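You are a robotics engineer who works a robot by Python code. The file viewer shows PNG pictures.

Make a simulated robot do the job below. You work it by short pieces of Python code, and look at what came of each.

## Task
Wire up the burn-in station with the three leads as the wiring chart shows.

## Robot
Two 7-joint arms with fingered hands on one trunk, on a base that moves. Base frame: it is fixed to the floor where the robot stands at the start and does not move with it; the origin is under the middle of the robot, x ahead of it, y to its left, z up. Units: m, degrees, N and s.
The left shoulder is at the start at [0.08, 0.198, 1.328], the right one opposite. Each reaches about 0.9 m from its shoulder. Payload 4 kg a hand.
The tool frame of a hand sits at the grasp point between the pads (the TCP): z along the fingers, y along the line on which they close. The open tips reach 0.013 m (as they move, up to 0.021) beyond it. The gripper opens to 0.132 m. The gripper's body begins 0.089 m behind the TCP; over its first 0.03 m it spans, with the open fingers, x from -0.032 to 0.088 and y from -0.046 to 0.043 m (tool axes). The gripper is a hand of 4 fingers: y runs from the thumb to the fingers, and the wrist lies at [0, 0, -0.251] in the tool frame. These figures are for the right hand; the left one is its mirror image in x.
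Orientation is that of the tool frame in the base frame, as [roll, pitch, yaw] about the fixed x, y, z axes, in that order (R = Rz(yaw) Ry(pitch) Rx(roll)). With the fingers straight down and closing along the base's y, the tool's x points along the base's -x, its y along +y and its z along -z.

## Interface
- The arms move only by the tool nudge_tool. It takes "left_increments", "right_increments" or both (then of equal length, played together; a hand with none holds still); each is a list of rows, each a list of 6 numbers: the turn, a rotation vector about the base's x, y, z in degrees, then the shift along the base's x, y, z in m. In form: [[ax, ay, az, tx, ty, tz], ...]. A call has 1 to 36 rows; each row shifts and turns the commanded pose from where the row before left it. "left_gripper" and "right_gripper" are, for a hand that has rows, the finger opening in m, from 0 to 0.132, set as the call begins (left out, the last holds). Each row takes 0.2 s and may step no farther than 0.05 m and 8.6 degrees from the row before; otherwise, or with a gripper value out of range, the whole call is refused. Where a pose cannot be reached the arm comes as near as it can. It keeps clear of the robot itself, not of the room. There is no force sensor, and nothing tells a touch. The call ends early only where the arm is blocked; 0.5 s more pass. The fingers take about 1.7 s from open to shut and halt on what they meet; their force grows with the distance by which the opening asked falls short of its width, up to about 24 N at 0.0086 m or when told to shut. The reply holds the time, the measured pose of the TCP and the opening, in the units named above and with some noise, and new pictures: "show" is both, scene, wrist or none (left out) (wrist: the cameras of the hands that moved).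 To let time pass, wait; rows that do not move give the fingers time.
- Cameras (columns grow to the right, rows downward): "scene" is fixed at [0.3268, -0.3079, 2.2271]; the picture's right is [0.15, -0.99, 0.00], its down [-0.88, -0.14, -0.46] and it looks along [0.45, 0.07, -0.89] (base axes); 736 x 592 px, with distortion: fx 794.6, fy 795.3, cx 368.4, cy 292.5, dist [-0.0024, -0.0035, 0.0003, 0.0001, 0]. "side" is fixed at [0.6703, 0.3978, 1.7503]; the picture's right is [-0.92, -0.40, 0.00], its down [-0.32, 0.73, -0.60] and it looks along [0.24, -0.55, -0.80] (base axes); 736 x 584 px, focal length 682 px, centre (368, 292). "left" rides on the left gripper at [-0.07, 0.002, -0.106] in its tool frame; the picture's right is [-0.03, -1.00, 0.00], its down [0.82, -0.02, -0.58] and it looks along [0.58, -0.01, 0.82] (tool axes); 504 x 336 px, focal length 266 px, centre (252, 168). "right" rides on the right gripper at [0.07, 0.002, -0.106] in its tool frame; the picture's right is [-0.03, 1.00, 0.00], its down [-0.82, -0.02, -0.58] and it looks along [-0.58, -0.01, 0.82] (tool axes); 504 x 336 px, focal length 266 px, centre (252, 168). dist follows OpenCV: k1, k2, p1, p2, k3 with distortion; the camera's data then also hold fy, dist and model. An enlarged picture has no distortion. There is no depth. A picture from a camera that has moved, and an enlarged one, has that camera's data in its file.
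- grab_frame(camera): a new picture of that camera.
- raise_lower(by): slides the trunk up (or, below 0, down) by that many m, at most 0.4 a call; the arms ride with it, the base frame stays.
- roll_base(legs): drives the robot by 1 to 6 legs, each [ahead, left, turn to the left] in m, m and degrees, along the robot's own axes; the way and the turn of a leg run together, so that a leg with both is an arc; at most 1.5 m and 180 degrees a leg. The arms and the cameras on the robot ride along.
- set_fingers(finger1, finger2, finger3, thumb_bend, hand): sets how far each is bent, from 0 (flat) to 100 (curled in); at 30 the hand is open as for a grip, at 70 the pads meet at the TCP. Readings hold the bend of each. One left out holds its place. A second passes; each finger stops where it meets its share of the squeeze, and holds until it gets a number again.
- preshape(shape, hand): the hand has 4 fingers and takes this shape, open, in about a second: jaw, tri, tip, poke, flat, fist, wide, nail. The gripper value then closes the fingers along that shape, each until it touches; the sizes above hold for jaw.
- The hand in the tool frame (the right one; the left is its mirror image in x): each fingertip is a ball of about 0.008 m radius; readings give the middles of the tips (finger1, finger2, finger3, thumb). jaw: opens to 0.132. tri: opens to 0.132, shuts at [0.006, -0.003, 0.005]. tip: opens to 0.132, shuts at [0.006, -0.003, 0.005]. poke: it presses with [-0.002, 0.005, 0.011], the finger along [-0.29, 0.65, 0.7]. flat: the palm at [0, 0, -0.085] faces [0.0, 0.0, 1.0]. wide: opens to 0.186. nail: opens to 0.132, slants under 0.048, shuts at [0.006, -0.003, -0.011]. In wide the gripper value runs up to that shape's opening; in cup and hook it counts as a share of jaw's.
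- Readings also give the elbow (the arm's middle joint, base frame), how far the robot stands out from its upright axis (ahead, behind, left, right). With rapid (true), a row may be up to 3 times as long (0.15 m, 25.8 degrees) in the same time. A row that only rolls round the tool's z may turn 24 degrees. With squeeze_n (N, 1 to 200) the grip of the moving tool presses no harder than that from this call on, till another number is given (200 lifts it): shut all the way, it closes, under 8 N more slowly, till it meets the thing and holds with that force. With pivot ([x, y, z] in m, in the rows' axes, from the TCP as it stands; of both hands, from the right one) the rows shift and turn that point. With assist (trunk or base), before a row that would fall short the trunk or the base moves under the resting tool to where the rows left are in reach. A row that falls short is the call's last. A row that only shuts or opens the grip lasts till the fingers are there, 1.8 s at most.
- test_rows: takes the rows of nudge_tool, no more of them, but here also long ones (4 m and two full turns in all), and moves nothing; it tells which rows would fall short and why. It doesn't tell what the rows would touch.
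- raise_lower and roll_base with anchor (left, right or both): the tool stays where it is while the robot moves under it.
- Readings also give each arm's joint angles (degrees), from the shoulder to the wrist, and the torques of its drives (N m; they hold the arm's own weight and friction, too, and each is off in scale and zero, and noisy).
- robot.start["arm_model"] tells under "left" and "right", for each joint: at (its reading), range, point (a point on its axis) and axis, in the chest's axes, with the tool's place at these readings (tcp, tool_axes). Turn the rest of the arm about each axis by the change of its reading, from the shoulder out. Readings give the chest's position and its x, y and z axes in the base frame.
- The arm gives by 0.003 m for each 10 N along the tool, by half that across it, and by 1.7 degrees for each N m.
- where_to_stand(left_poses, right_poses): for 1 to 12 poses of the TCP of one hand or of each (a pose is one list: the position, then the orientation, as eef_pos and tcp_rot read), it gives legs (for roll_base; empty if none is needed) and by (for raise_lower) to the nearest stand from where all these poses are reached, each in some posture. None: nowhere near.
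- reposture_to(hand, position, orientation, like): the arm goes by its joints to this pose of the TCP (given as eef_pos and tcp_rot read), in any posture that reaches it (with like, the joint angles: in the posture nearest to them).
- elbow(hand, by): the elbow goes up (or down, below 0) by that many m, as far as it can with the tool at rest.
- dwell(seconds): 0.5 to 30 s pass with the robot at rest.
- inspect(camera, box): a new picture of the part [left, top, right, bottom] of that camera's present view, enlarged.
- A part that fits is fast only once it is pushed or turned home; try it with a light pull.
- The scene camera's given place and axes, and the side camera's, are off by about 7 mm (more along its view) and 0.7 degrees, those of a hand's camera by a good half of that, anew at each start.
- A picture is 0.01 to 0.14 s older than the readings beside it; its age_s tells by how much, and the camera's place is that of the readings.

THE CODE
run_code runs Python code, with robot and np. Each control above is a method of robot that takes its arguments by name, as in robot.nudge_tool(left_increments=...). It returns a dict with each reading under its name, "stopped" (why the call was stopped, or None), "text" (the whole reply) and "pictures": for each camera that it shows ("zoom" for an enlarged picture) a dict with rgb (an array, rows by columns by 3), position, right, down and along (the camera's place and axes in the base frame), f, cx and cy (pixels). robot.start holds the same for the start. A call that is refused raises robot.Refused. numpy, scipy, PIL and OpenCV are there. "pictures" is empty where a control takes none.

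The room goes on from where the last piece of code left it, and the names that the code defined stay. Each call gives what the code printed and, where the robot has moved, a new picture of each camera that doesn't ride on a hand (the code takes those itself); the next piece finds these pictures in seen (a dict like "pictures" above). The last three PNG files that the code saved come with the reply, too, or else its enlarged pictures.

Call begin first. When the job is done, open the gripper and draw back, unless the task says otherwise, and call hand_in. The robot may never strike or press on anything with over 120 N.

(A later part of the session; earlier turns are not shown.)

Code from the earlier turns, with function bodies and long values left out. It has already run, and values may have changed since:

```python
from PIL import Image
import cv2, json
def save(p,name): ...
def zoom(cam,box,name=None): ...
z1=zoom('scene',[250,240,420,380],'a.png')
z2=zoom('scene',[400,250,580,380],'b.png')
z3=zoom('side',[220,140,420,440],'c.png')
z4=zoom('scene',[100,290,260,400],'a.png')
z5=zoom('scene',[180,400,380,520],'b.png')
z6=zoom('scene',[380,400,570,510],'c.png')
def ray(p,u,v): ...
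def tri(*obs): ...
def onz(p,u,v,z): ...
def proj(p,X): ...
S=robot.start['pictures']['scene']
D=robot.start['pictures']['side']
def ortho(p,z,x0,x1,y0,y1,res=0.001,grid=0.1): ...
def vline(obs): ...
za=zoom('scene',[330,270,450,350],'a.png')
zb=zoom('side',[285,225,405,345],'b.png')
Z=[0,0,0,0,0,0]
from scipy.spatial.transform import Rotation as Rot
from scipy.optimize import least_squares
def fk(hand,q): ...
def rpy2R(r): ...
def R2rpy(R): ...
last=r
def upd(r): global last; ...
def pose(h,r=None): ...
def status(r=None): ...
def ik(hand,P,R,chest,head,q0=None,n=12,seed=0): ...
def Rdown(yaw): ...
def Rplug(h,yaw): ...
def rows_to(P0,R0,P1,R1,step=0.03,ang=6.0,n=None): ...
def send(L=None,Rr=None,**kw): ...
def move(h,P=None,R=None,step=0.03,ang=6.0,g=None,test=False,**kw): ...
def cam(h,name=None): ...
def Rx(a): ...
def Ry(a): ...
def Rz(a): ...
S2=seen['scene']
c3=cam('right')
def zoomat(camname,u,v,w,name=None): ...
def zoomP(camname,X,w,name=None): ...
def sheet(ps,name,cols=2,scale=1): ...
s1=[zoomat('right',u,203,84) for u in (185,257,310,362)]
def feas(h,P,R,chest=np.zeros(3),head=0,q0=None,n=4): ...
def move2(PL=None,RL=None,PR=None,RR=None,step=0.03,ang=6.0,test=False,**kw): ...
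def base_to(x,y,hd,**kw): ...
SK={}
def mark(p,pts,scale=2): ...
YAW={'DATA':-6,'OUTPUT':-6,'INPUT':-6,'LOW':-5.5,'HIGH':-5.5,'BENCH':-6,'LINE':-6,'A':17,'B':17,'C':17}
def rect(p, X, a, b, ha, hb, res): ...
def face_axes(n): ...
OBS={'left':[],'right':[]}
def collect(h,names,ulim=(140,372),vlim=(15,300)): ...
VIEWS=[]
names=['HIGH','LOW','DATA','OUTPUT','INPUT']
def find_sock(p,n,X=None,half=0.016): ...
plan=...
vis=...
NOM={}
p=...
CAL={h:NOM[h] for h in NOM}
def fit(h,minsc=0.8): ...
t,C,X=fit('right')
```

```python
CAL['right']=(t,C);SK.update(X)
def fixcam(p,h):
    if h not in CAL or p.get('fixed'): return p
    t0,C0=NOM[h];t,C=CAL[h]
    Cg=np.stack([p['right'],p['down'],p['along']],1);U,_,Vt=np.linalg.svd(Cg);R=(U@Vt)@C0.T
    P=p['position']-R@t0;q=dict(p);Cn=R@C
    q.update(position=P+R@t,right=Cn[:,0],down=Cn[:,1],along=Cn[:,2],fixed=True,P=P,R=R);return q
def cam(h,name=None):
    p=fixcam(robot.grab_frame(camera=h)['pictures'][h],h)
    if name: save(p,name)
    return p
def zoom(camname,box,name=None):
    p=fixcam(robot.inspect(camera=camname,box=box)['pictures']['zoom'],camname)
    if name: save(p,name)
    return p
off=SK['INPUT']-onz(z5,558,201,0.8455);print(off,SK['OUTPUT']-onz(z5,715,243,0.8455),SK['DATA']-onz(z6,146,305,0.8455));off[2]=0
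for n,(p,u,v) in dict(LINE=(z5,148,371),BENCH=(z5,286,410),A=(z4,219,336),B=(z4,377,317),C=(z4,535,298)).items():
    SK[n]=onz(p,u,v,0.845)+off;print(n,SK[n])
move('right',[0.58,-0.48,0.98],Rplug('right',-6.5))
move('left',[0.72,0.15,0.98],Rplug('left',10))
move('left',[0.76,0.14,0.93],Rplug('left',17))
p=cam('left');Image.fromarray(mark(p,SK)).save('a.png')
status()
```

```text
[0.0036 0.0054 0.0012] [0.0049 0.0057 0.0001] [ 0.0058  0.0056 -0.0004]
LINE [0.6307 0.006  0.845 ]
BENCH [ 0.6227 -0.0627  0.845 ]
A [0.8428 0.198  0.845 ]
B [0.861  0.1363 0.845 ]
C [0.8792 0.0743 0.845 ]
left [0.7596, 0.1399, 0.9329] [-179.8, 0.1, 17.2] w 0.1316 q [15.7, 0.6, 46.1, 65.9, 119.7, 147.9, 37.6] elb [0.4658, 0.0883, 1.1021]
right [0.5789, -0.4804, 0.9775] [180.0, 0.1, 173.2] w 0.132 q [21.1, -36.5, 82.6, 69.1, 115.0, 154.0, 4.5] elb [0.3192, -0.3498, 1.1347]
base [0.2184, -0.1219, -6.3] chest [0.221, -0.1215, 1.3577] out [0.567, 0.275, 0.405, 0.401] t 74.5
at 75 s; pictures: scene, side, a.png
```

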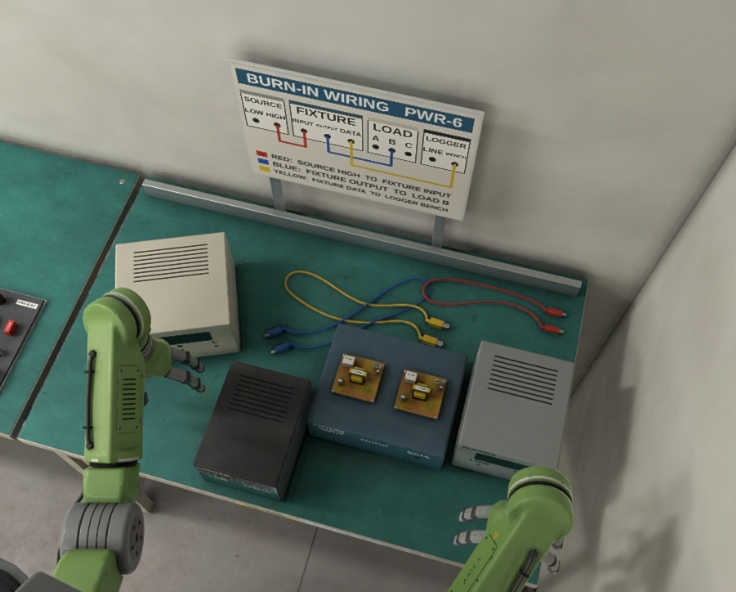

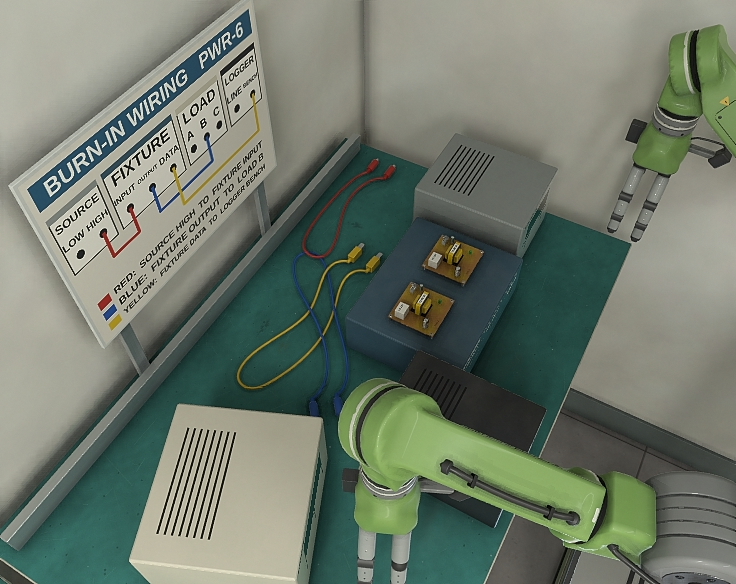

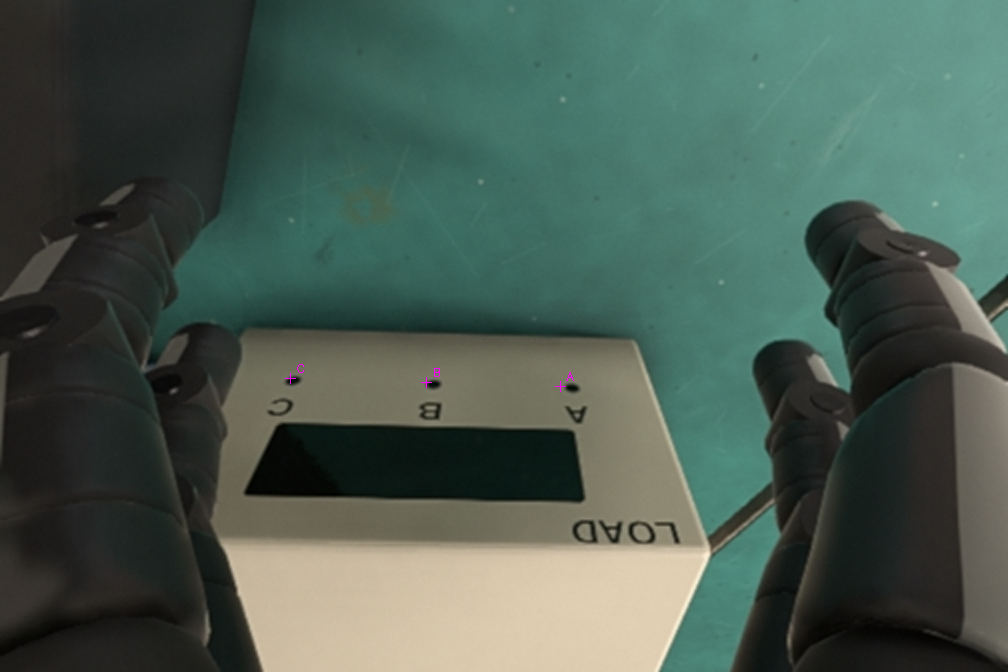

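```python
vis=collect('left',['A','B','C'])
plan=[([0.78,0.15,0.87],17,0,0),([0.75,0.18,0.89],-10,0,0),([0.77,0.15,0.93],45,0,0),([0.77,0.14,0.93],17,-22,0),([0.76,0.15,0.94],17,0,-18),([0.76,0.16,0.95],17,0,15),([0.72,0.15,0.97],10,0,0)]
for P,yw,pit,rol in plan:
    move('left',P,Rx(rol)@Ry(pit)@Rplug('left',yw))
    vis+=collect('left',['A','B','C'])
move('left',[0.54,0.08,0.97],Rplug('left',-6.5))
plan=[([0.53,-0.02,0.90],-6.5,0,0),([0.55,-0.04,0.86],-6.5,0,0),([0.53,0.0,0.88],-30,0,0),([0.52,-0.05,0.89],15,0,0),([0.54,-0.03,0.88],-6.5,-20,0),([0.55,-0.06,0.96],-6.5,0,0)]
for P,yw,pit,rol in plan:
    move('left',P,Rx(rol)@Ry(pit)@Rplug('left',yw))
    vis+=collect('left',['LINE','BENCH'])
plan=[([0.63,-0.20,0.96],-6.5,0,0),([0.65,-0.23,0.88],-6.5,0,0),([0.64,-0.23,0.90],15,0,0),([0.63,-0.22,0.96],-6.5,0,0)]
for P,yw,pit,rol in plan:
    move('left',P,Rx(rol)@Ry(pit)@Rplug('left',yw))
    vis+=collect('left',['INPUT','OUTPUT','DATA'])
sheet(vis,'a.png',cols=11,scale=0.33)
tl,Cl,Xl=fit('left')
```

```text
!! off left [ 0.0937  0.0377 -0.0004] 8.6
["left hand out of reach, approached as far as the arm can: row 4 (row 4: the arm would meet the robot's body; short by 0.018 m and 2.0 degrees)", "left joints allow a turn about the tool's z of: [0.0, -160.0]"]
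!! off left [0.0873 0.1156 0.0575] 7.3
["left hand out of reach, approached as far as the arm can: row 2 (row 2: the arm would meet the robot's body; short by 0.026 m and 1.0 degrees)", "left joints allow a turn about the tool's z of: [0.0, -160.0]"]
!! off left [0.0041 0.0004 0.0041] 0.2
["left joints allow a turn about the tool's z of: [200.0, -170.0]"]
!! off left [0.0002 0.0042 0.0004] 0.2
["left joints allow a turn about the tool's z of: [260.0, -110.0]"]
t [-0.065   0.0013 -0.104 ] dt [0.0044 0.0016 0.0017] sd [0.0009 0.0011 0.001 ] rot [ 0.1829 -0.1074 -0.1781] [0.1631 0.1974 0.2336] cost 48.05190003813955 dof 52
A [0.8433 0.2023 0.8465] [0.0008 0.0007 0.0013]
B [0.8615 0.1396 0.8471] [0.0009 0.0007 0.0012]
BENCH [ 0.6222 -0.0634  0.8474] [0.001  0.0008 0.0012]
C [0.8802 0.077  0.8472] [0.0012 0.0009 0.0013]
DATA [ 0.7266 -0.3317  0.8459] [0.0031 0.0024 0.0041]
INPUT [ 0.7434 -0.1721  0.8473] [0.0015 0.0009 0.0017]
LINE [0.6294 0.0065 0.8478] [0.001  0.0008 0.0013]
OUTPUT [ 0.7347 -0.2513  0.8471] [0.0016 0.0008 0.0019]
view rms [0.0004 0.0005 0.0003] [0.0573 0.0382 0.0479]
at 102 s; pictures: scene, side, a.png
```

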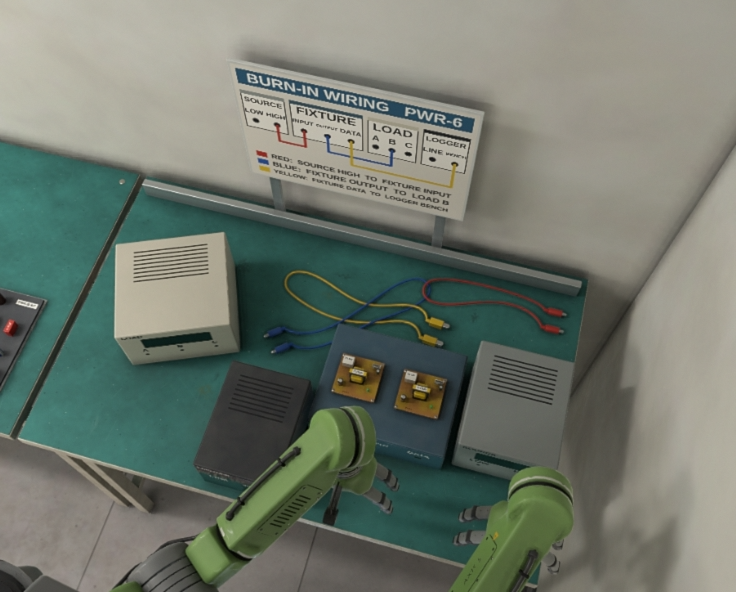

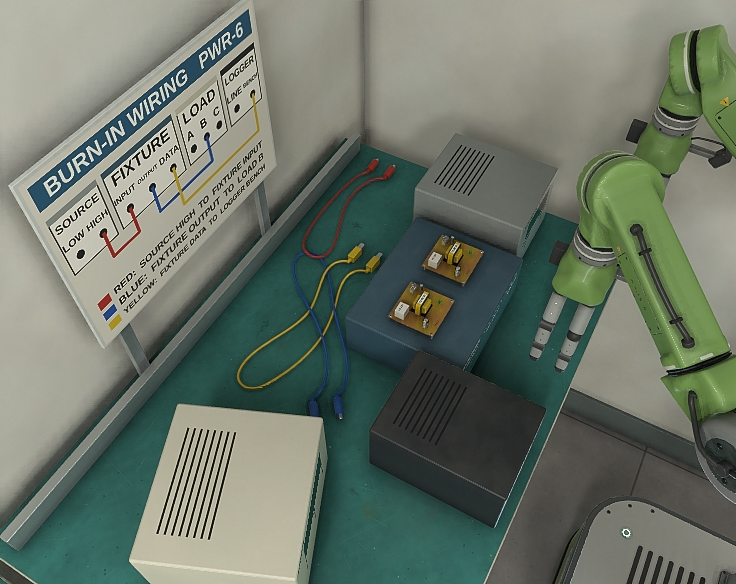

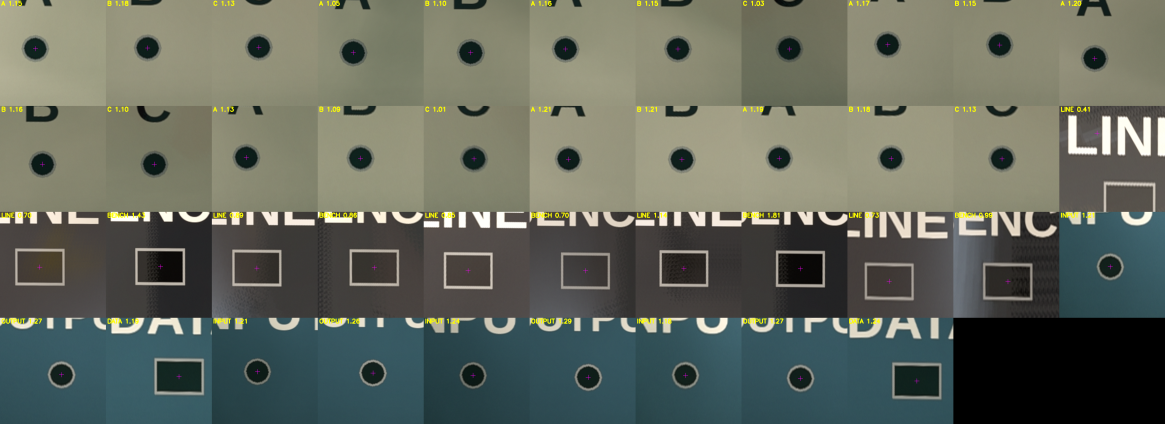

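```python
class Short(Exception):pass
def extra(r): return [l for l in r['text'].split('\n') if not l.startswith(('left_','right_','chest','robot x','stands','clock','trunk t'))]
def move(h,P=None,R=None,step=0.03,ang=6.0,g=None,test=False,tol=0.008,pre=True,**kw):
    P0,R0=pose(h)
    P=P0 if P is None else np.array(P,float);R=R0 if R is None else R
    rows=rows_to(P0,R0,P,R,step,ang)
    if test or (pre and (np.linalg.norm(P-P0)>0.03 or len(rows)>2)):
        t=robot.test_rows(**{h+'_increments':rows[:36]})
        if test: print(t['text']);return t
        if 'fall short' in t['text']: raise Short(t['text'])
    if g is not None: kw[h+'_gripper']=g
    r=send(L=rows,**kw) if h=='left' else send(Rr=rows,**kw)
    P2,R2=pose(h)
    e=np.linalg.norm(P2-P);ea=np.degrees(Rot.from_matrix(R2@R.T).magnitude())
    if e>tol or ea>2.5 or r.get('stopped'): raise Short(str((h,P2-P,round(ea,1),extra(r))))
    return r
def fitboth():
    ob=[dict(o,h=h) for h in OBS for o in OBS[h] if o['sc']>0.6 and not o.get('skip')];ns=sorted({o['n'] for o in ob});vs=sorted({o['view'] for o in ob})
    def unpack(x):
        cal={h:(NOM[h][0]+x[6*i:6*i+3],NOM[h][1]@Rot.from_rotvec(x[6*i+3:6*i+6]).as_matrix()) for i,h in enumerate(('left','right'))}
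        return cal,{n:x[12+3*i:15+3*i] for i,n in enumerate(ns)},x[12+3*len(ns):].reshape(-1,6)
    def f(x):
        cal,X,dv=unpack(x);res=[];dR=Rot.from_rotvec(dv[:,3:]).as_matrix()
        for o in ob:
            t,C=cal[o['h']];k=vs.index(o['view']);R=dR[k]@o['R']
            c=(R@C).T@(X[o['n']]-o['P']-dv[k,:3]-R@t)
            res+=list((c[:2]-o['dc']*c[2])/0.0001)
        zs=np.array([X[n][2] for n in ns])
        return np.r_[res,x[:3]/0.004,x[3:6]/0.008,x[6:9]/0.004,x[9:12]/0.008,(dv[:,:3]/0.0005).ravel(),(dv[:,3:]/0.0015).ravel(),(zs-zs.mean())/0.0005]
    s=least_squares(f,np.r_[np.zeros(12),np.concatenate([SK[n] for n in ns]),np.zeros(6*len(vs))],x_scale=0.001)
    cal,X,dv=unpack(s.x);sd=np.sqrt(np.diag(np.linalg.inv(s.jac.T@s.jac)))
    print({h:cal[h][0] for h in cal},np.degrees(s.x[[3,4,5,9,10,11]]),sd[:12],'cost',2*s.cost,'dof',2*len(ob)-3*len(ns))
    for i,n in enumerate(ns):print(n,X[n],sd[12+3*i:15+3*i])
    for k,v in enumerate(vs): VIEWS[v]['dv']=dv[k]
    return cal,X
cal,X=fitboth();CAL.update(cal);SK.update(X)
for a,b in(('A','C'),('LINE','BENCH'),('INPUT','DATA'),('LOW','HIGH')):
    d=SK[a]-SK[b];print(a,b,np.linalg.norm(d),np.degrees(np.arctan2(-d[0],d[1])))
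def viewcam(v):
    V=VIEWS[v];t,C=CAL[V['h']];dv=V.get('dv',np.zeros(6));R=Rot.from_rotvec(dv[3:]).as_matrix()@V['R'];Cn=R@C
    q=dict(V['p']);q.update(position=V['P']+dv[:3]+R@t,right=Cn[:,0],down=Cn[:,1],along=Cn[:,2]);return q
def hp(im):
    g=im.astype(np.float32).mean(2);g=cv2.GaussianBlur(g,(0,0),1.2)-cv2.GaussianBlur(g,(0,0),6);return g
def sweep(cs,c,ha,hb,zs):
    out=[]
    for z in zs:
        gs=[hp(rect(p,[c[0],c[1],z],np.array([0,-1.,0]),np.array([-1.,0,0]),ha,hb,0.0005)).ravel() for p in cs]
        M=np.corrcoef(gs);out.append((M.sum()-len(cs))/(len(cs)*(len(cs)-1)))
    return np.array(out)
def good(v,c,ha,hb,z=0.79):
    p=viewcam(v)
    for sx in(-1,1):
        for sy in(-1,1):
            u,w=proj(p,[c[0]+sx*hb,c[1]+sy*ha,z])
            if not(135<u<375 and 5<w<300):return False
    return True
zs=np.arange(0.775,0.80,0.0005)
for h,c in(('right',(0.66,-0.43)),('right',(0.67,-0.30)),('left',(0.79,0.15))):
    vv=[v for v in range(len(VIEWS)) if VIEWS[v]['h']==h and good(v,c,0.04,0.03)]
    s=sweep([viewcam(v) for v in vv],c,0.04,0.03,zs);print(h,c,len(vv),zs[s.argmax()],s.max())
```

```text
{'left': array([-0.0643,  0.0017, -0.1024]), 'right': array([ 0.0665,  0.0021, -0.1109])} [ 0.2354  0.1246 -0.315  -0.3836 -0.4627  0.4338] [0.0006 0.0008 0.0007 0.0023 0.0026 0.0018 0.0006 0.0006 0.0007 0.0022 0.0021 0.0015] cost 125.31547782475877 dof 120
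A [0.8428 0.2026 0.8458] [0.0005 0.0005 0.0007]
B [0.8613 0.1405 0.8461] [0.0005 0.0005 0.0007]
BENCH [ 0.6223 -0.0626  0.8461] [0.0006 0.0005 0.0007]
C [0.8803 0.0782 0.846 ] [0.0006 0.0005 0.0007]
DATA [ 0.7261 -0.3297  0.8459] [0.0004 0.0004 0.0006]
HIGH [ 0.7221 -0.5162  0.8458] [0.0006 0.0005 0.0007]
INPUT [ 0.7433 -0.1714  0.8462] [0.0006 0.0005 0.0007]
LINE [0.6298 0.0069 0.8461] [0.0006 0.0005 0.0007]
LOW [ 0.7307 -0.4369  0.8456] [0.0005 0.0005 0.0006]
OUTPUT [ 0.7348 -0.2505  0.846 ] [0.0004 0.0004 0.0007]
A C 0.1300108652619225 16.764912693252118
LINE BENCH 0.0699043281489206 -6.086440535544762
INPUT DATA 0.1592360003381072 -6.19448274239163
LOW HIGH 0.07974111932722654 -6.2294723705775965
right (0.66, -0.43) 6 0.7999999999999973 0.7178907516709466
right (0.67, -0.3) 8 0.7999999999999973 0.6765837697503999
left (0.79, 0.15) 8 0.7994999999999973 0.6547588962877823
at 102 s; pictures: none, as the robot has not moved
```

```python
YAW.update(A=16.8,B=16.8,C=16.8,LINE=-6.2,BENCH=-6.2,INPUT=-6.2,OUTPUT=-6.2,DATA=-6.2,LOW=-6.2,HIGH=-6.2)
zs=np.arange(0.79,0.815,0.00025)
for h,c in(('right',(0.66,-0.43)),('right',(0.67,-0.30)),('left',(0.79,0.15))):
    vv=[v for v in range(len(VIEWS)) if VIEWS[v]['h']==h and good(v,c,0.04,0.03)]
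    s=sweep([viewcam(v) for v in vv],c,0.04,0.03,zs);print(h,c,len(vv),zs[s.argmax()],s.max())
# faces rectified
def faceview(v,n,ha=0.12,hb=0.1,res=0.0005):
    a,b=face_axes(n);im=np.ascontiguousarray(rect(viewcam(v),SK[n],a,b,ha,hb,res))
    for k in np.arange(-0.1,0.101,0.01):
        r=int(round((hb-k)/res));cv2.line(im,(0,r),(15,r),(255,0,255),1);cv2.putText(im,'%d'%round(k*1000),(17,r+4),0,0.35,(255,0,255),1)
        c=int(round((ha+k)/res));cv2.line(im,(c,0),(c,8),(255,0,255),1)
    return im
print([(v,VIEWS[v]['h'],VIEWS[v]['P'].round(2)) for v in range(len(VIEWS))])
```

```text
right (0.66, -0.43) 6 0.8012499999999988 0.7559469887175346
right (0.67, -0.3) 8 0.8014999999999988 0.7393020181180265
left (0.79, 0.15) 8 0.799499999999999 0.6547588962877823
[(0, 'right', array([ 0.62, -0.38,  0.88])), (1, 'right', array([ 0.62, -0.47,  0.88])), (2, 'right', array([ 0.66, -0.49,  0.86])), (3, 'right', array([ 0.63, -0.43,  0.9 ])), (4, 'right', array([ 0.62, -0.46,  0.9 ])), (5, 'right', array([ 0.64, -0.4 ,  0.88])), (6, 'right', array([ 0.65, -0.3 ,  0.88])), (7, 'right', array([ 0.65, -0.29,  0.95])), (8, 'right', array([ 0.66, -0.3 ,  0.86])), (9, 'right', array([ 0.66, -0.3 ,  0.86])), (10, 'right', array([ 0.63, -0.25,  0.9 ])), (11, 'right', array([ 0.63, -0.27,  0.93])), (12, 'right', array([ 0.62, -0.26,  0.9 ])), (13, 'right', array([ 0.64, -0.33,  0.87])), (14, 'right', array([ 0.64, -0.45,  0.87])), (15, 'right', array([ 0.63, -0.36,  0.95])), (16, 'right', array([ 0.6 , -0.38,  0.92])), (17, 'left', array([0.76, 0.14, 0.93])), (18, 'left', array([0.78, 0.15, 0.87])), (19, 'left', array([0.75, 0.18, 0.89])), (20, 'left', array([0.77, 0.15, 0.93])), (21, 'left', array([0.77, 0.14, 0.93])), (22, 'left', array([0.76, 0.15, 0.94])), (23, 'left', array([0.76, 0.16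, 0.95])), (24, 'left', array([0.72, 0.15, 0.97])), (25, 'left', array([0.62, 0.1 , 0.96])), (26, 'left', array([ 0.55, -0.04,  0.86])), (27, 'left', array([0.53, 0.  , 0.88])), (28, 'left', array([ 0.52, -0.05,  0.89])), (29, 'left', array([ 0.54, -0.03,  0.88])), (30, 'left', array([ 0.55, -0.06,  0.96])), (31, 'left', array([ 0.63, -0.2 ,  0.96])), (32, 'left', array([ 0.65, -0.23,  0.88])), (33, 'left', array([ 0.64, -0.23,  0.9 ])), (34, 'left', array([ 0.63, -0.22,  0.96]))]
at 102 s; pictures: none, as the robot has not moved
```

```python
TZ=0.801
sheet([faceview(1,'HIGH'),faceview(32,'INPUT'),faceview(17,'B'),faceview(26,'BENCH'),faceview(0,'DATA'),faceview(14,'LOW')],'a.png',cols=3)
```

```text
at 102 s; pictures: a.png
```

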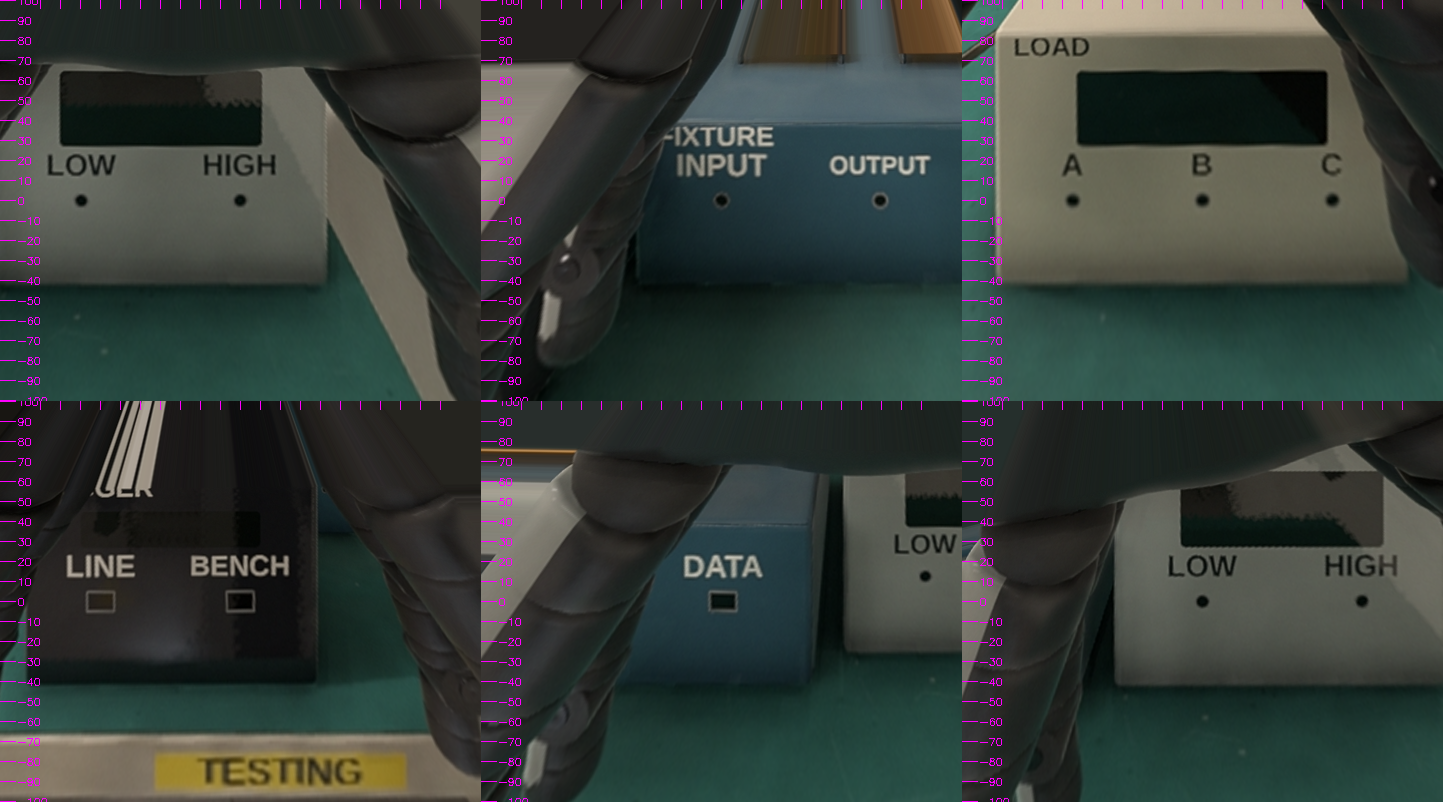

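```python
p0=fixcam(robot.start['pictures']['right'],'right');p3=fixcam(c3,'right')
print('FR foot',onz(p0,205,65,0),onz(p0,210,66,0))
def T(X):
    X=np.array(X,float);return Rz(6.2)@X
def W(u,v,z): return Rz(-6.2)@np.array([u,v,z],float)
print(T(onz(p0,205,65,0)),T(onz(p0,210,66,0)))
print('left foot',T(onz(p0,432,84,0)),T(onz(S2,148,511,0)))
print('back legs',T(onz(p3,190,62,0)),T(onz(p3,405,75,0)))
print('table corner',T(onz(p3,10,100,TZ)),T(onz(S2,538,587,TZ)),T(onz(S2,587,276,TZ)))
print({n:T(SK[n]) for n in SK})
print('base',T(last['robot x, y, heading'][:2]+[0]))
sheet([mark(p0,{},2),mark(p3,{},2)],'a.png',cols=1,scale=0.8)
```

```text
FR foot [ 0.6077 -0.546   0.    ] [ 0.6122 -0.5265  0.    ]
[ 0.6631 -0.4771  0.    ] [ 0.6655 -0.4573  0.    ]
left foot [0.6703 0.4583 0.    ] [0.655  0.4396 0.    ]
back legs [ 1.3301 -0.4847 -0.    ] [1.3467 0.5791 0.    ]
table corner [ 0.603  -0.4923  0.801 ] [ 0.6016 -0.5031  0.801 ] [ 1.2217 -0.5008  0.801 ]
{'DATA': array([ 0.7575, -0.2494,  0.8459]), 'OUTPUT': array([ 0.7575, -0.1697,  0.846 ]), 'INPUT': array([ 0.7574, -0.0902,  0.8462]), 'LOW': array([ 0.7736, -0.3554,  0.8456]), 'HIGH': array([ 0.7736, -0.4351,  0.8458]), 'LINE': array([0.6253, 0.0748, 0.8461]), 'BENCH': array([0.6255, 0.0049, 0.8461]), 'A': array([0.816 , 0.2925, 0.8458]), 'B': array([0.8411, 0.2327, 0.8461]), 'C': array([0.8667, 0.1728, 0.846 ])}
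base [ 0.2303 -0.0976  0.    ]
at 102 s; pictures: a.png
```

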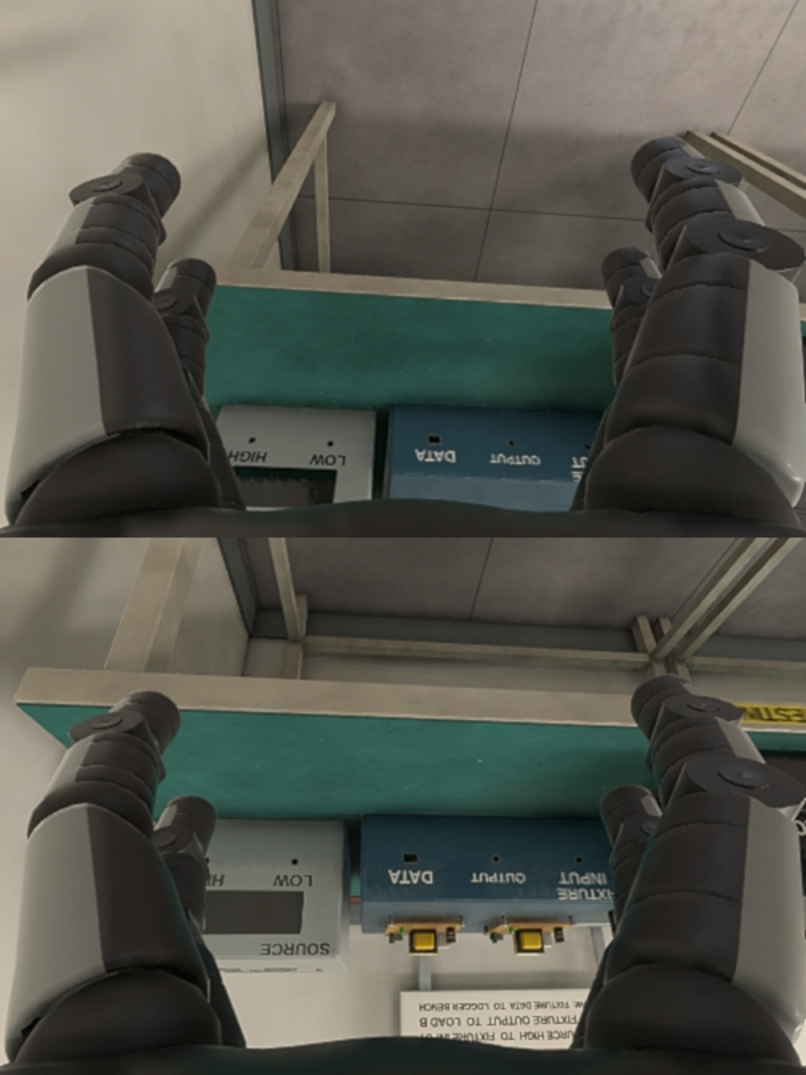

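```python
FIX={}
def applyfix(p,c):
    if c not in FIX or p.get('fixed'): return p
    dt,dR=FIX[c];q=dict(p);q.update(position=p['position']+dt,right=dR@p['right'],down=dR@p['down'],along=dR@p['along'],fixed=True);return q
known_scene=[(z5,558,201,SK['INPUT']),(z5,715,243,SK['OUTPUT']),(z6,146,305,SK['DATA']),(z6,380,332,SK['LOW']),(z6,552,378,SK['HIGH']),(z5,148,371,SK['LINE']),(z5,286,410,SK['BENCH']),(z4,219,336,SK['A']),(z4,377,317,SK['B']),(z4,535,298,SK['C'])]
# shared points (scene pic,u,v),(side pic,u,v), known z or None
shared=[((z2,635,284),(z3,472,48),0.808),((z2,622,353),(z3,503,62),0.808),((z2,150,327),(z3,436,221),0.809),((z2,122,397),(z3,471,241),0.809),((z1,145,455),(z3,404,516),0.808),
((S,538,587),(D,631,243),0.801),((z1,384,352),(z3,418,345),0.885),((z2,336,400),(z3,554,88),0.930),((S,234,362),(D,371,428),0.910),((S,311,380),(D,419,351),0.910),((S,224,233),(D,177,404),0.930),((S,230,323),(D,322,418),0.930),((S,229,61),(D,9,187),None),((S,463,220),(D,276,167),None),((za,225,257),(zb,199,412),0.805),((za,258,370),(zb,316,410),0.805),((za,515,270),(zb,278,226),0.805)]
def ff(x):
    F={'scene':(x[:3],Rot.from_rotvec(x[3:6]).as_matrix()),'side':(x[6:9],Rot.from_rotvec(x[9:12]).as_matrix())}
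    def ap(p,c):
        dt,dR=F[c];q=dict(p);q.update(position=p['position']+dt,right=dR@p['right'],down=dR@p['down'],along=dR@p['along']);return q
    res=[]
    for p,u,v,X in known_scene: res+=list((proj(ap(p,'scene'),X)-[u,v])/p['f']*1.5/0.0006)
    for i,(a,b,z) in enumerate(shared):
        X=x[12+3*i:15+3*i]
        for (p,u,v),c in((a,'scene'),(b,'side')): res+=list((proj(ap(p,c),X)-[u,v])/p['f']*1.4/(0.001 if p['f']>1000 else 0.003))
        if z: res.append((X[2]-z)/0.001)
    return np.r_[res,x[:3]/0.008,x[3:6]/0.012,x[6:9]/0.008,x[9:12]/0.012]
s=least_squares(ff,np.r_[np.zeros(12),np.concatenate([tri(a,b)[0] for a,b,z in shared])],x_scale=0.001,loss='soft_l1')
print(s.x[:12],2*s.cost,len(s.fun))
FIX={'scene':(s.x[:3],Rot.from_rotvec(s.x[3:6]).as_matrix()),'side':(s.x[6:9],Rot.from_rotvec(s.x[9:12]).as_matrix())}
for n,X in zip('R1 R2 Y1 Y2 B2 tabFR fixBL srcBL logBL logBR loadBR loadFR chartTL chartBR x1 x2 x3'.split(),s.x[12:].reshape(-1,3)): print(n,T(X))
_fixhand=fixcam
def fixcam(p,h): return applyfix(p,h) if h in('scene','side') else _fixhand(p,h)
def orthoT(p,z,u0,u1,v0,v1,res=0.001,grid=0.1):
    q=dict(p);M=Rz(6.2)
    for k in('position','right','down','along'): q[k]=M@p[k]
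    return ortho(q,z,u0,u1,v0,v1,res,grid)
Image.fromarray(orthoT(fixcam(S2,'scene'),0.806,0.55,1.3,-0.6,0.55)).save('a.png')
```

```text
[ 0.0001 -0.0074  0.0075  0.0068 -0.0022  0.0075 -0.0012  0.0015  0.0014 -0.0029 -0.0062 -0.0055] 27.89235822420622 115
R1 [ 1.127  -0.4432  0.8083]
R2 [ 1.0892 -0.4423  0.8076]
Y1 [ 1.0414 -0.2202  0.809 ]
Y2 [ 1.0015 -0.2154  0.8088]
B2 [0.9099 0.0582 0.8083]
tabFR [ 0.6096 -0.4986  0.8008]
fixBL [ 0.9554 -0.0456  0.8846]
srcBL [ 0.9716 -0.3126  0.9306]
logBL [0.8228 0.1104 0.91  ]
logBR [ 0.8231 -0.032   0.9099]
loadBR [1.0636 0.2155 0.9299]
loadFR [0.883  0.1377 0.93  ]
chartTL [1.2054 0.201  1.2523]
chartBR [ 1.1995 -0.2246  0.9454]
x1 [ 1.0467 -0.0756  0.8056]
x2 [ 1.011  -0.0965  0.8054]
x3 [ 1.0678 -0.1643  0.8043]
at 102 s; pictures: a.png
```

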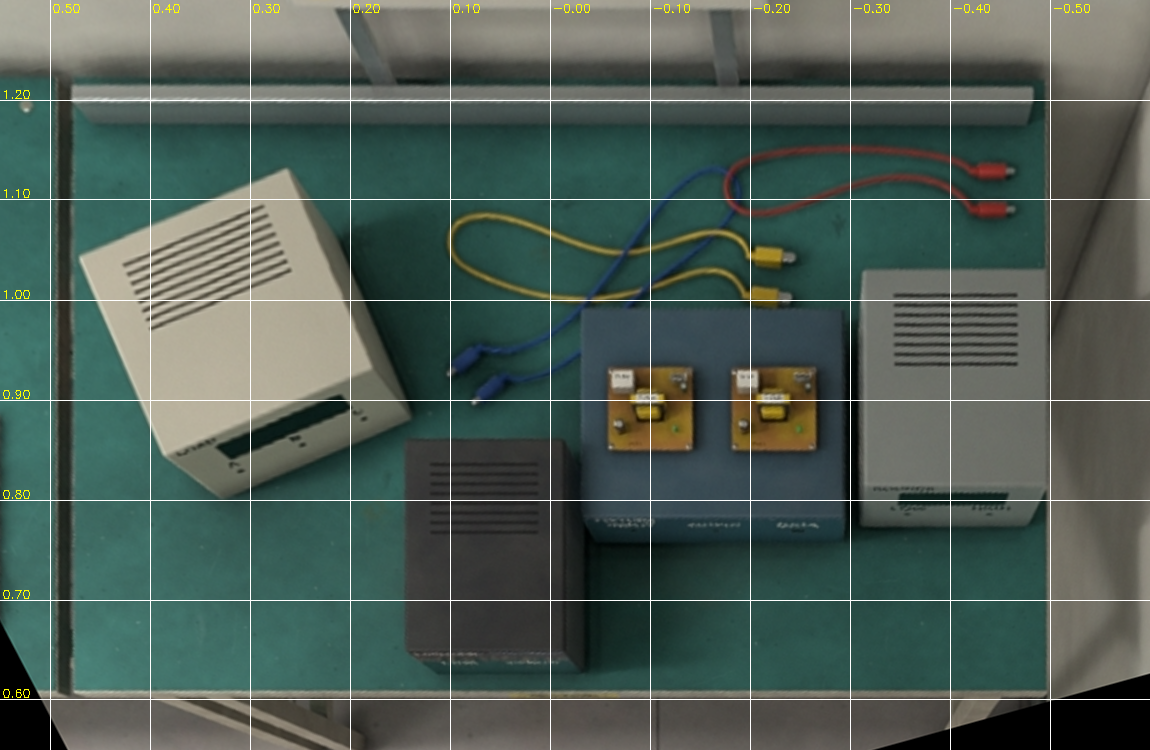

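```python
def fing(h,a=None,b=None,c=None,d=None):
    kw={k:v for k,v in dict(finger1=a,finger2=b,finger3=c,thumb_bend=d).items() if v is not None}
    r=upd(robot.set_fingers(hand=h,**kw));print(h,r[h+'_bend'],r[h+'_grip_width'],np.array(r[h+'_fingertips']).round(4).tolist());return r
def toolcam(p,h):
    t,C=CAL[h];q=dict(p);q.update(position=t,right=C[:,0],down=C[:,1],along=C[:,2]);return q
def fingerview(h,x):
    p=toolcam(cam(h),h);res=0.0003
    im=np.ascontiguousarray(rect(p,[x,0,-0.035],np.array([0,1.,0]),np.array([0,0,1.]),0.09,0.06,res))
    for k in np.arange(-0.08,0.081,0.02):
        c=int((0.09+k)/res);cv2.line(im,(c,0),(c,400),(255,0,255),1);cv2.putText(im,'%d'%round(k*1000),(c+2,12),0,0.4,(255,255,0),1)
    for k in np.arange(-0.08,0.021,0.02):
        r=int((0.095+k)/res);cv2.line(im,(0,r),(600,r),(255,0,255),1);cv2.putText(im,'%d'%round(k*1000),(2,r-2),0,0.4,(255,255,0),1)
    return im
ims=[]
upd(robot.preshape(shape='nail',hand='left'))
r=upd(robot.nudge_tool(left_increments=[Z],left_gripper=0.04));print(r['left_bend'],r['left_fingertips'])
fing('left',None,60,60,None)
ims+=[fingerview('left',0.018),fingerview('left',-0.018)]
fing('left',None,66,66,None)
fing('left',None,70,70,None)
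fing('left',None,0,0,None)
ims+=[fingerview('left',0.018)]
fing('left',None,15,15,None)
fing('left',None,45,45,None)
fing('left',None,45,80,None)
fing('left',None,45,90,None)
ims+=[fingerview('left',0.018)]
fing('left',None,45,45,None)
sheet(ims,'a.png')
```

```text
[70.0, 70.0, 70.0, 49.0] [[-0.0178, 0.0191, -0.0142], [0.0184, 0.019, -0.0138], [0.0178, -0.0201, -0.0143], [-0.0186, -0.0235, -0.0121]]
left [62.0, 68.0, 68.0, 44.0] 0.0402 [[-0.0178, 0.0281, -0.0109], [0.0187, 0.016, -0.0016], [0.0179, -0.016, -0.0011], [-0.0177, -0.0282, -0.0096]]
left [62.0, 66.0, 66.0, 43.0] 0.0402 [[-0.0178, 0.0281, -0.0109], [0.0183, 0.0138, 0.0046], [0.0175, -0.015, 0.0044], [-0.0177, -0.0282, -0.0096]]
left [62.0, 70.0, 70.0, 40.0] 0.0402 [[-0.0178, 0.0281, -0.0109], [0.018, 0.008, 0.0057], [0.0181, -0.008, 0.0045], [-0.0177, -0.0282, -0.0096]]
left [62.0, 43.0, 42.0, 42.0] 0.0403 [[-0.0178, 0.0281, -0.0109], [0.0176, 0.0532, 0.0094], [0.0176, -0.0522, 0.0088], [-0.0177, -0.0282, -0.0096]]
left [62.0, 18.0, 17.0, 40.0] 0.0407 [[-0.0178, 0.0281, -0.0109], [0.0181, 0.0868, -0.0011], [0.0178, -0.0883, -0.0017], [-0.0177, -0.0282, -0.0096]]
left [62.0, 39.0, 37.0, 43.0] 0.0407 [[-0.0178, 0.0281, -0.0109], [0.0174, 0.0588, 0.0075], [0.0178, -0.0621, 0.0056], [-0.0177, -0.0282, -0.0096]]
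left [62.0, 45.0, 71.0, 40.0] 0.0409 [[-0.0178, 0.0281, -0.0109], [0.0179, 0.0496, 0.0055], [0.0179, -0.0105, -0.0009], [-0.0177, -0.0282, -0.0096]]
left [62.0, 45.0, 89.0, 45.0] 0.0405 [[-0.0178, 0.0281, -0.0109], [0.0179, 0.0496, 0.0055], [0.0181, 0.018, -0.0241], [-0.0177, -0.0282, -0.0096]]
left [62.0, 45.0, 68.0, 47.0] 0.0408 [[-0.0178, 0.0281, -0.0109], [0.0179, 0.0496, 0.0055], [0.0183, -0.0152, -0.0001], [-0.0177, -0.0282, -0.0096]]
at 116 s; pictures: scene, side, a.png
```

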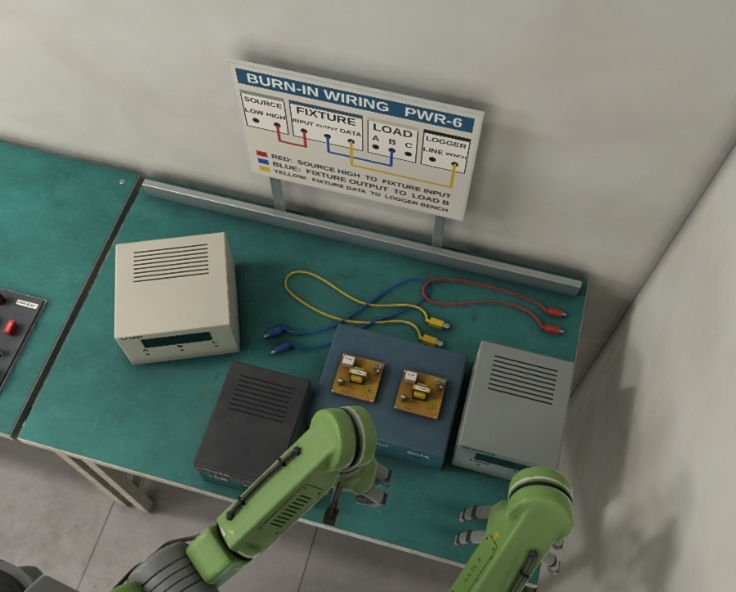

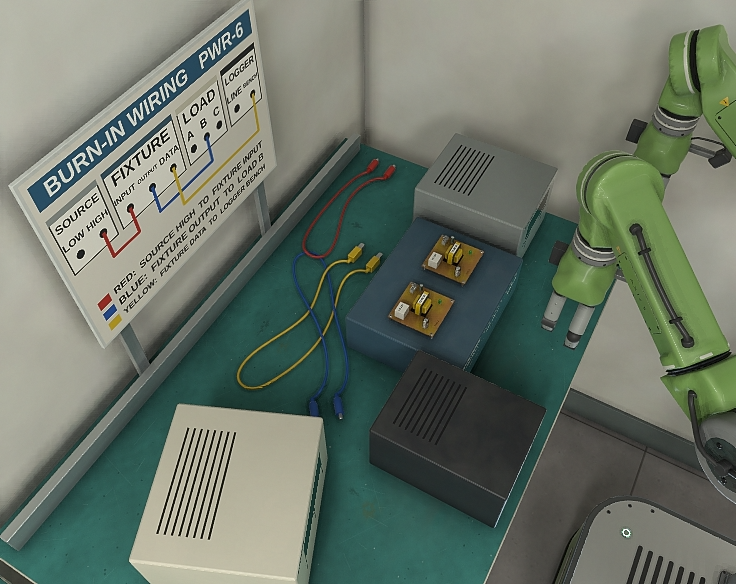

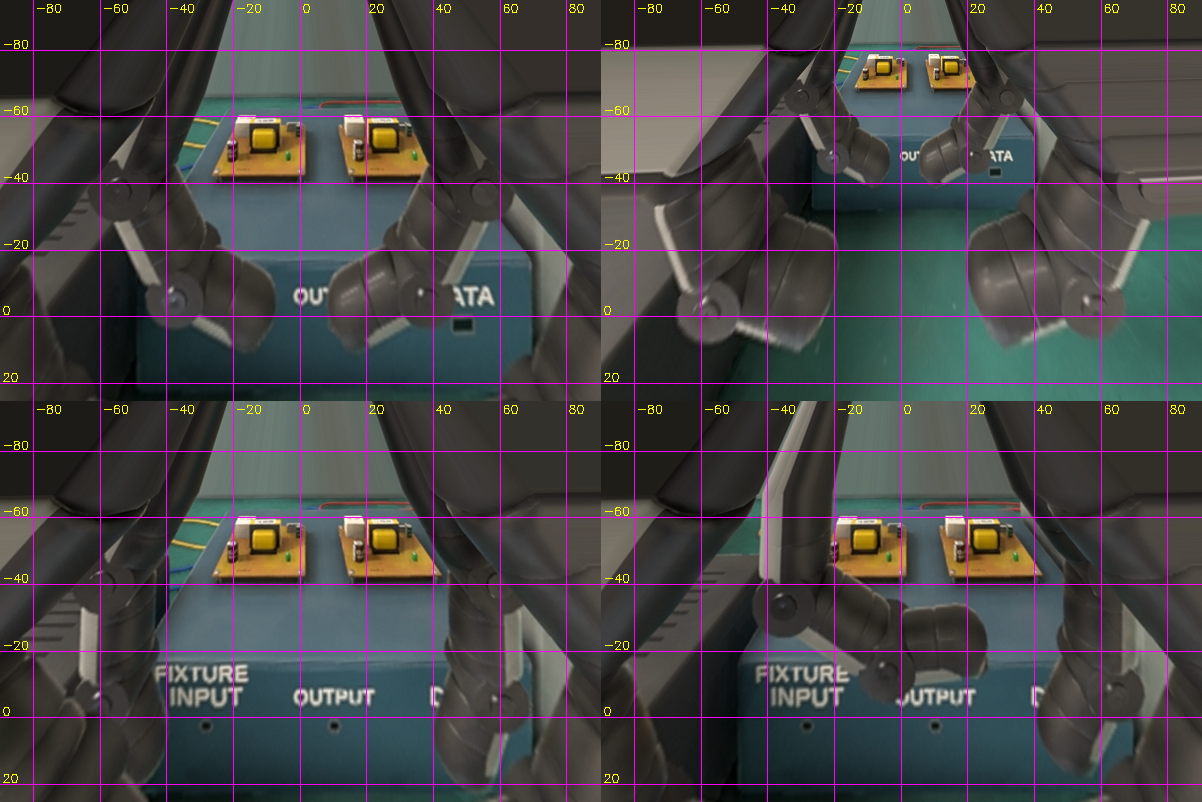

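```python
def RP(h,yaw,pitch=0,roll=0):
    # plug heading yaw in the table frame; pitch>0 leans the wrist back from the pin; roll>0 leans the wrist to the plug's right
    return Rz(yaw-6.2)@Rx(roll)@Ry(-pitch)@Rplug(h,0)
def baseT(u,v,hd=0,**kw):
    x=W(u,v,0);return base_to(x[0],x[1],hd-6.2,**kw)
def st():
    for h in('left','right'):
        P,R=pose(h);M=(Rz(6.2)@R)@Rplug(h,0).T;e=Rot.from_matrix(M).as_euler('yxz',degrees=True)
        print(h,'T',T(P),'yaw %.1f pitch %.1f roll %.1f'%(e[2],-e[0],e[1]),'bend',last[h+'_bend'],'q',np.round(last[h+'_joint angles']).astype(int).tolist(),'elb',T(last[h+'_elbow']).round(2))
    b=last['robot x, y, heading'];print('base T',T([b[0],b[1],0])[:2],round(b[2]+6.2,1),'chest z',last['chest position'][2],'t',last['clock'])
upd(robot.preshape(shape='jaw',hand='left'))
move('left',W(0.70,0.10,1.0),RP('left',0))
move('right',W(0.70,-0.30,1.0),RP('right',0))
st()
baseT(0.49,-0.11)
st()
```

```text
left T [0.7024 0.0969 1.0012] yaw -0.1 pitch -0.1 roll 0.2 bend [30.0, 30.0, 30.0, 30.0] q [-1, -22, 83, 57, 109, 160, 20] elb [0.41 0.1  1.15]
right T [ 0.7007 -0.299   1.0019] yaw 0.1 pitch -0.5 roll -0.3 bend [30.0, 30.0, 30.0, 30.0] q [0, -21, 82, 56, 107, 163, 16] elb [ 0.41 -0.3   1.15]
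base T [ 0.2303 -0.0976] -0.2 chest z 1.3511 t 120.9
base [0.4736, -0.1633, -6.3] []
left T [0.9563 0.0846 1.0028] yaw -0.2 pitch 0.0 roll 0.2 bend [30.0, 30.0, 30.0, 30.0] q [-1, -22, 83, 57, 109, 161, 19] elb [0.67 0.09 1.15]
right T [ 0.9571 -0.3115  1.0023] yaw 0.1 pitch -0.1 roll -0.1 bend [30.0, 30.0, 30.0, 30.0] q [1, -21, 82, 57, 107, 163, 16] elb [ 0.67 -0.31  1.14]
base T [ 0.4885 -0.1112] -0.1 chest z 1.3509 t 123.1
at 123 s; pictures: scene, side
```

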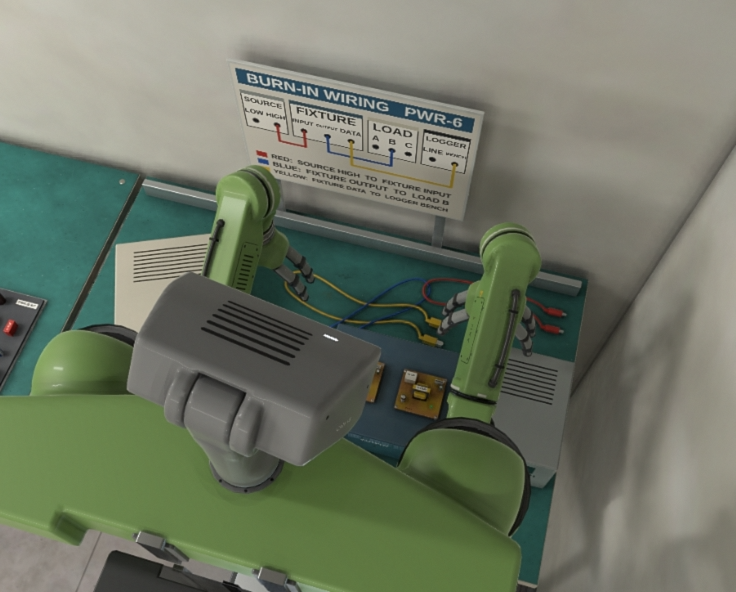

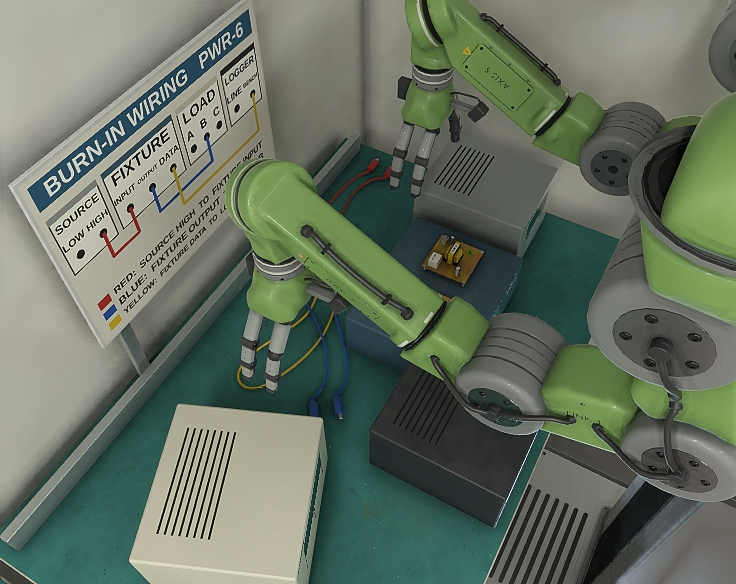

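```python
def grip(h,g,n=1): return send(L=[Z]*n,left_gripper=g) if h=='left' else send(Rr=[Z]*n,right_gripper=g)
grip('right',0.05)
move('right',W(1.04,-0.30,0.99),RP('right',-90))
move('right',W(1.04,-0.19,0.93),RP('right',-90))
pY=cam('right')
zY1=zoomP('right',W(1.04,-0.225,0.809),100);zY2=zoomP('right',W(1.0015,-0.22,0.809),100)
move('right',W(1.08,-0.30,0.95),RP('right',-90))
move('right',W(1.09,-0.39,0.89),RP('right',-90))
pR=cam('right')
zR1=zoomP('right',W(1.127,-0.447,0.808),100);zR2=zoomP('right',W(1.089,-0.447,0.808),100)
sheet([pY,zY1,zY2,pR,zR1,zR2],'a.png',cols=3)
st()
```

```text
left T [0.9595 0.0835 1.0003] yaw -0.2 pitch -0.1 roll 0.3 bend [30.0, 30.0, 30.0, 30.0] q [-1, -23, 86, 54, 107, 162, 18] elb [0.67 0.09 1.15]
right T [ 1.0896 -0.3916  0.8896] yaw -90.3 pitch 0.2 roll 0.0 bend [55.0, 55.0, 55.0, 54.0] q [9, 29, 14, 62, 131, 133, 122] elb [ 0.79 -0.34  1.1 ]
base T [ 0.4887 -0.1112] -0.1 chest z 1.3414 t 133.8
at 134 s; pictures: scene, side, a.png
```

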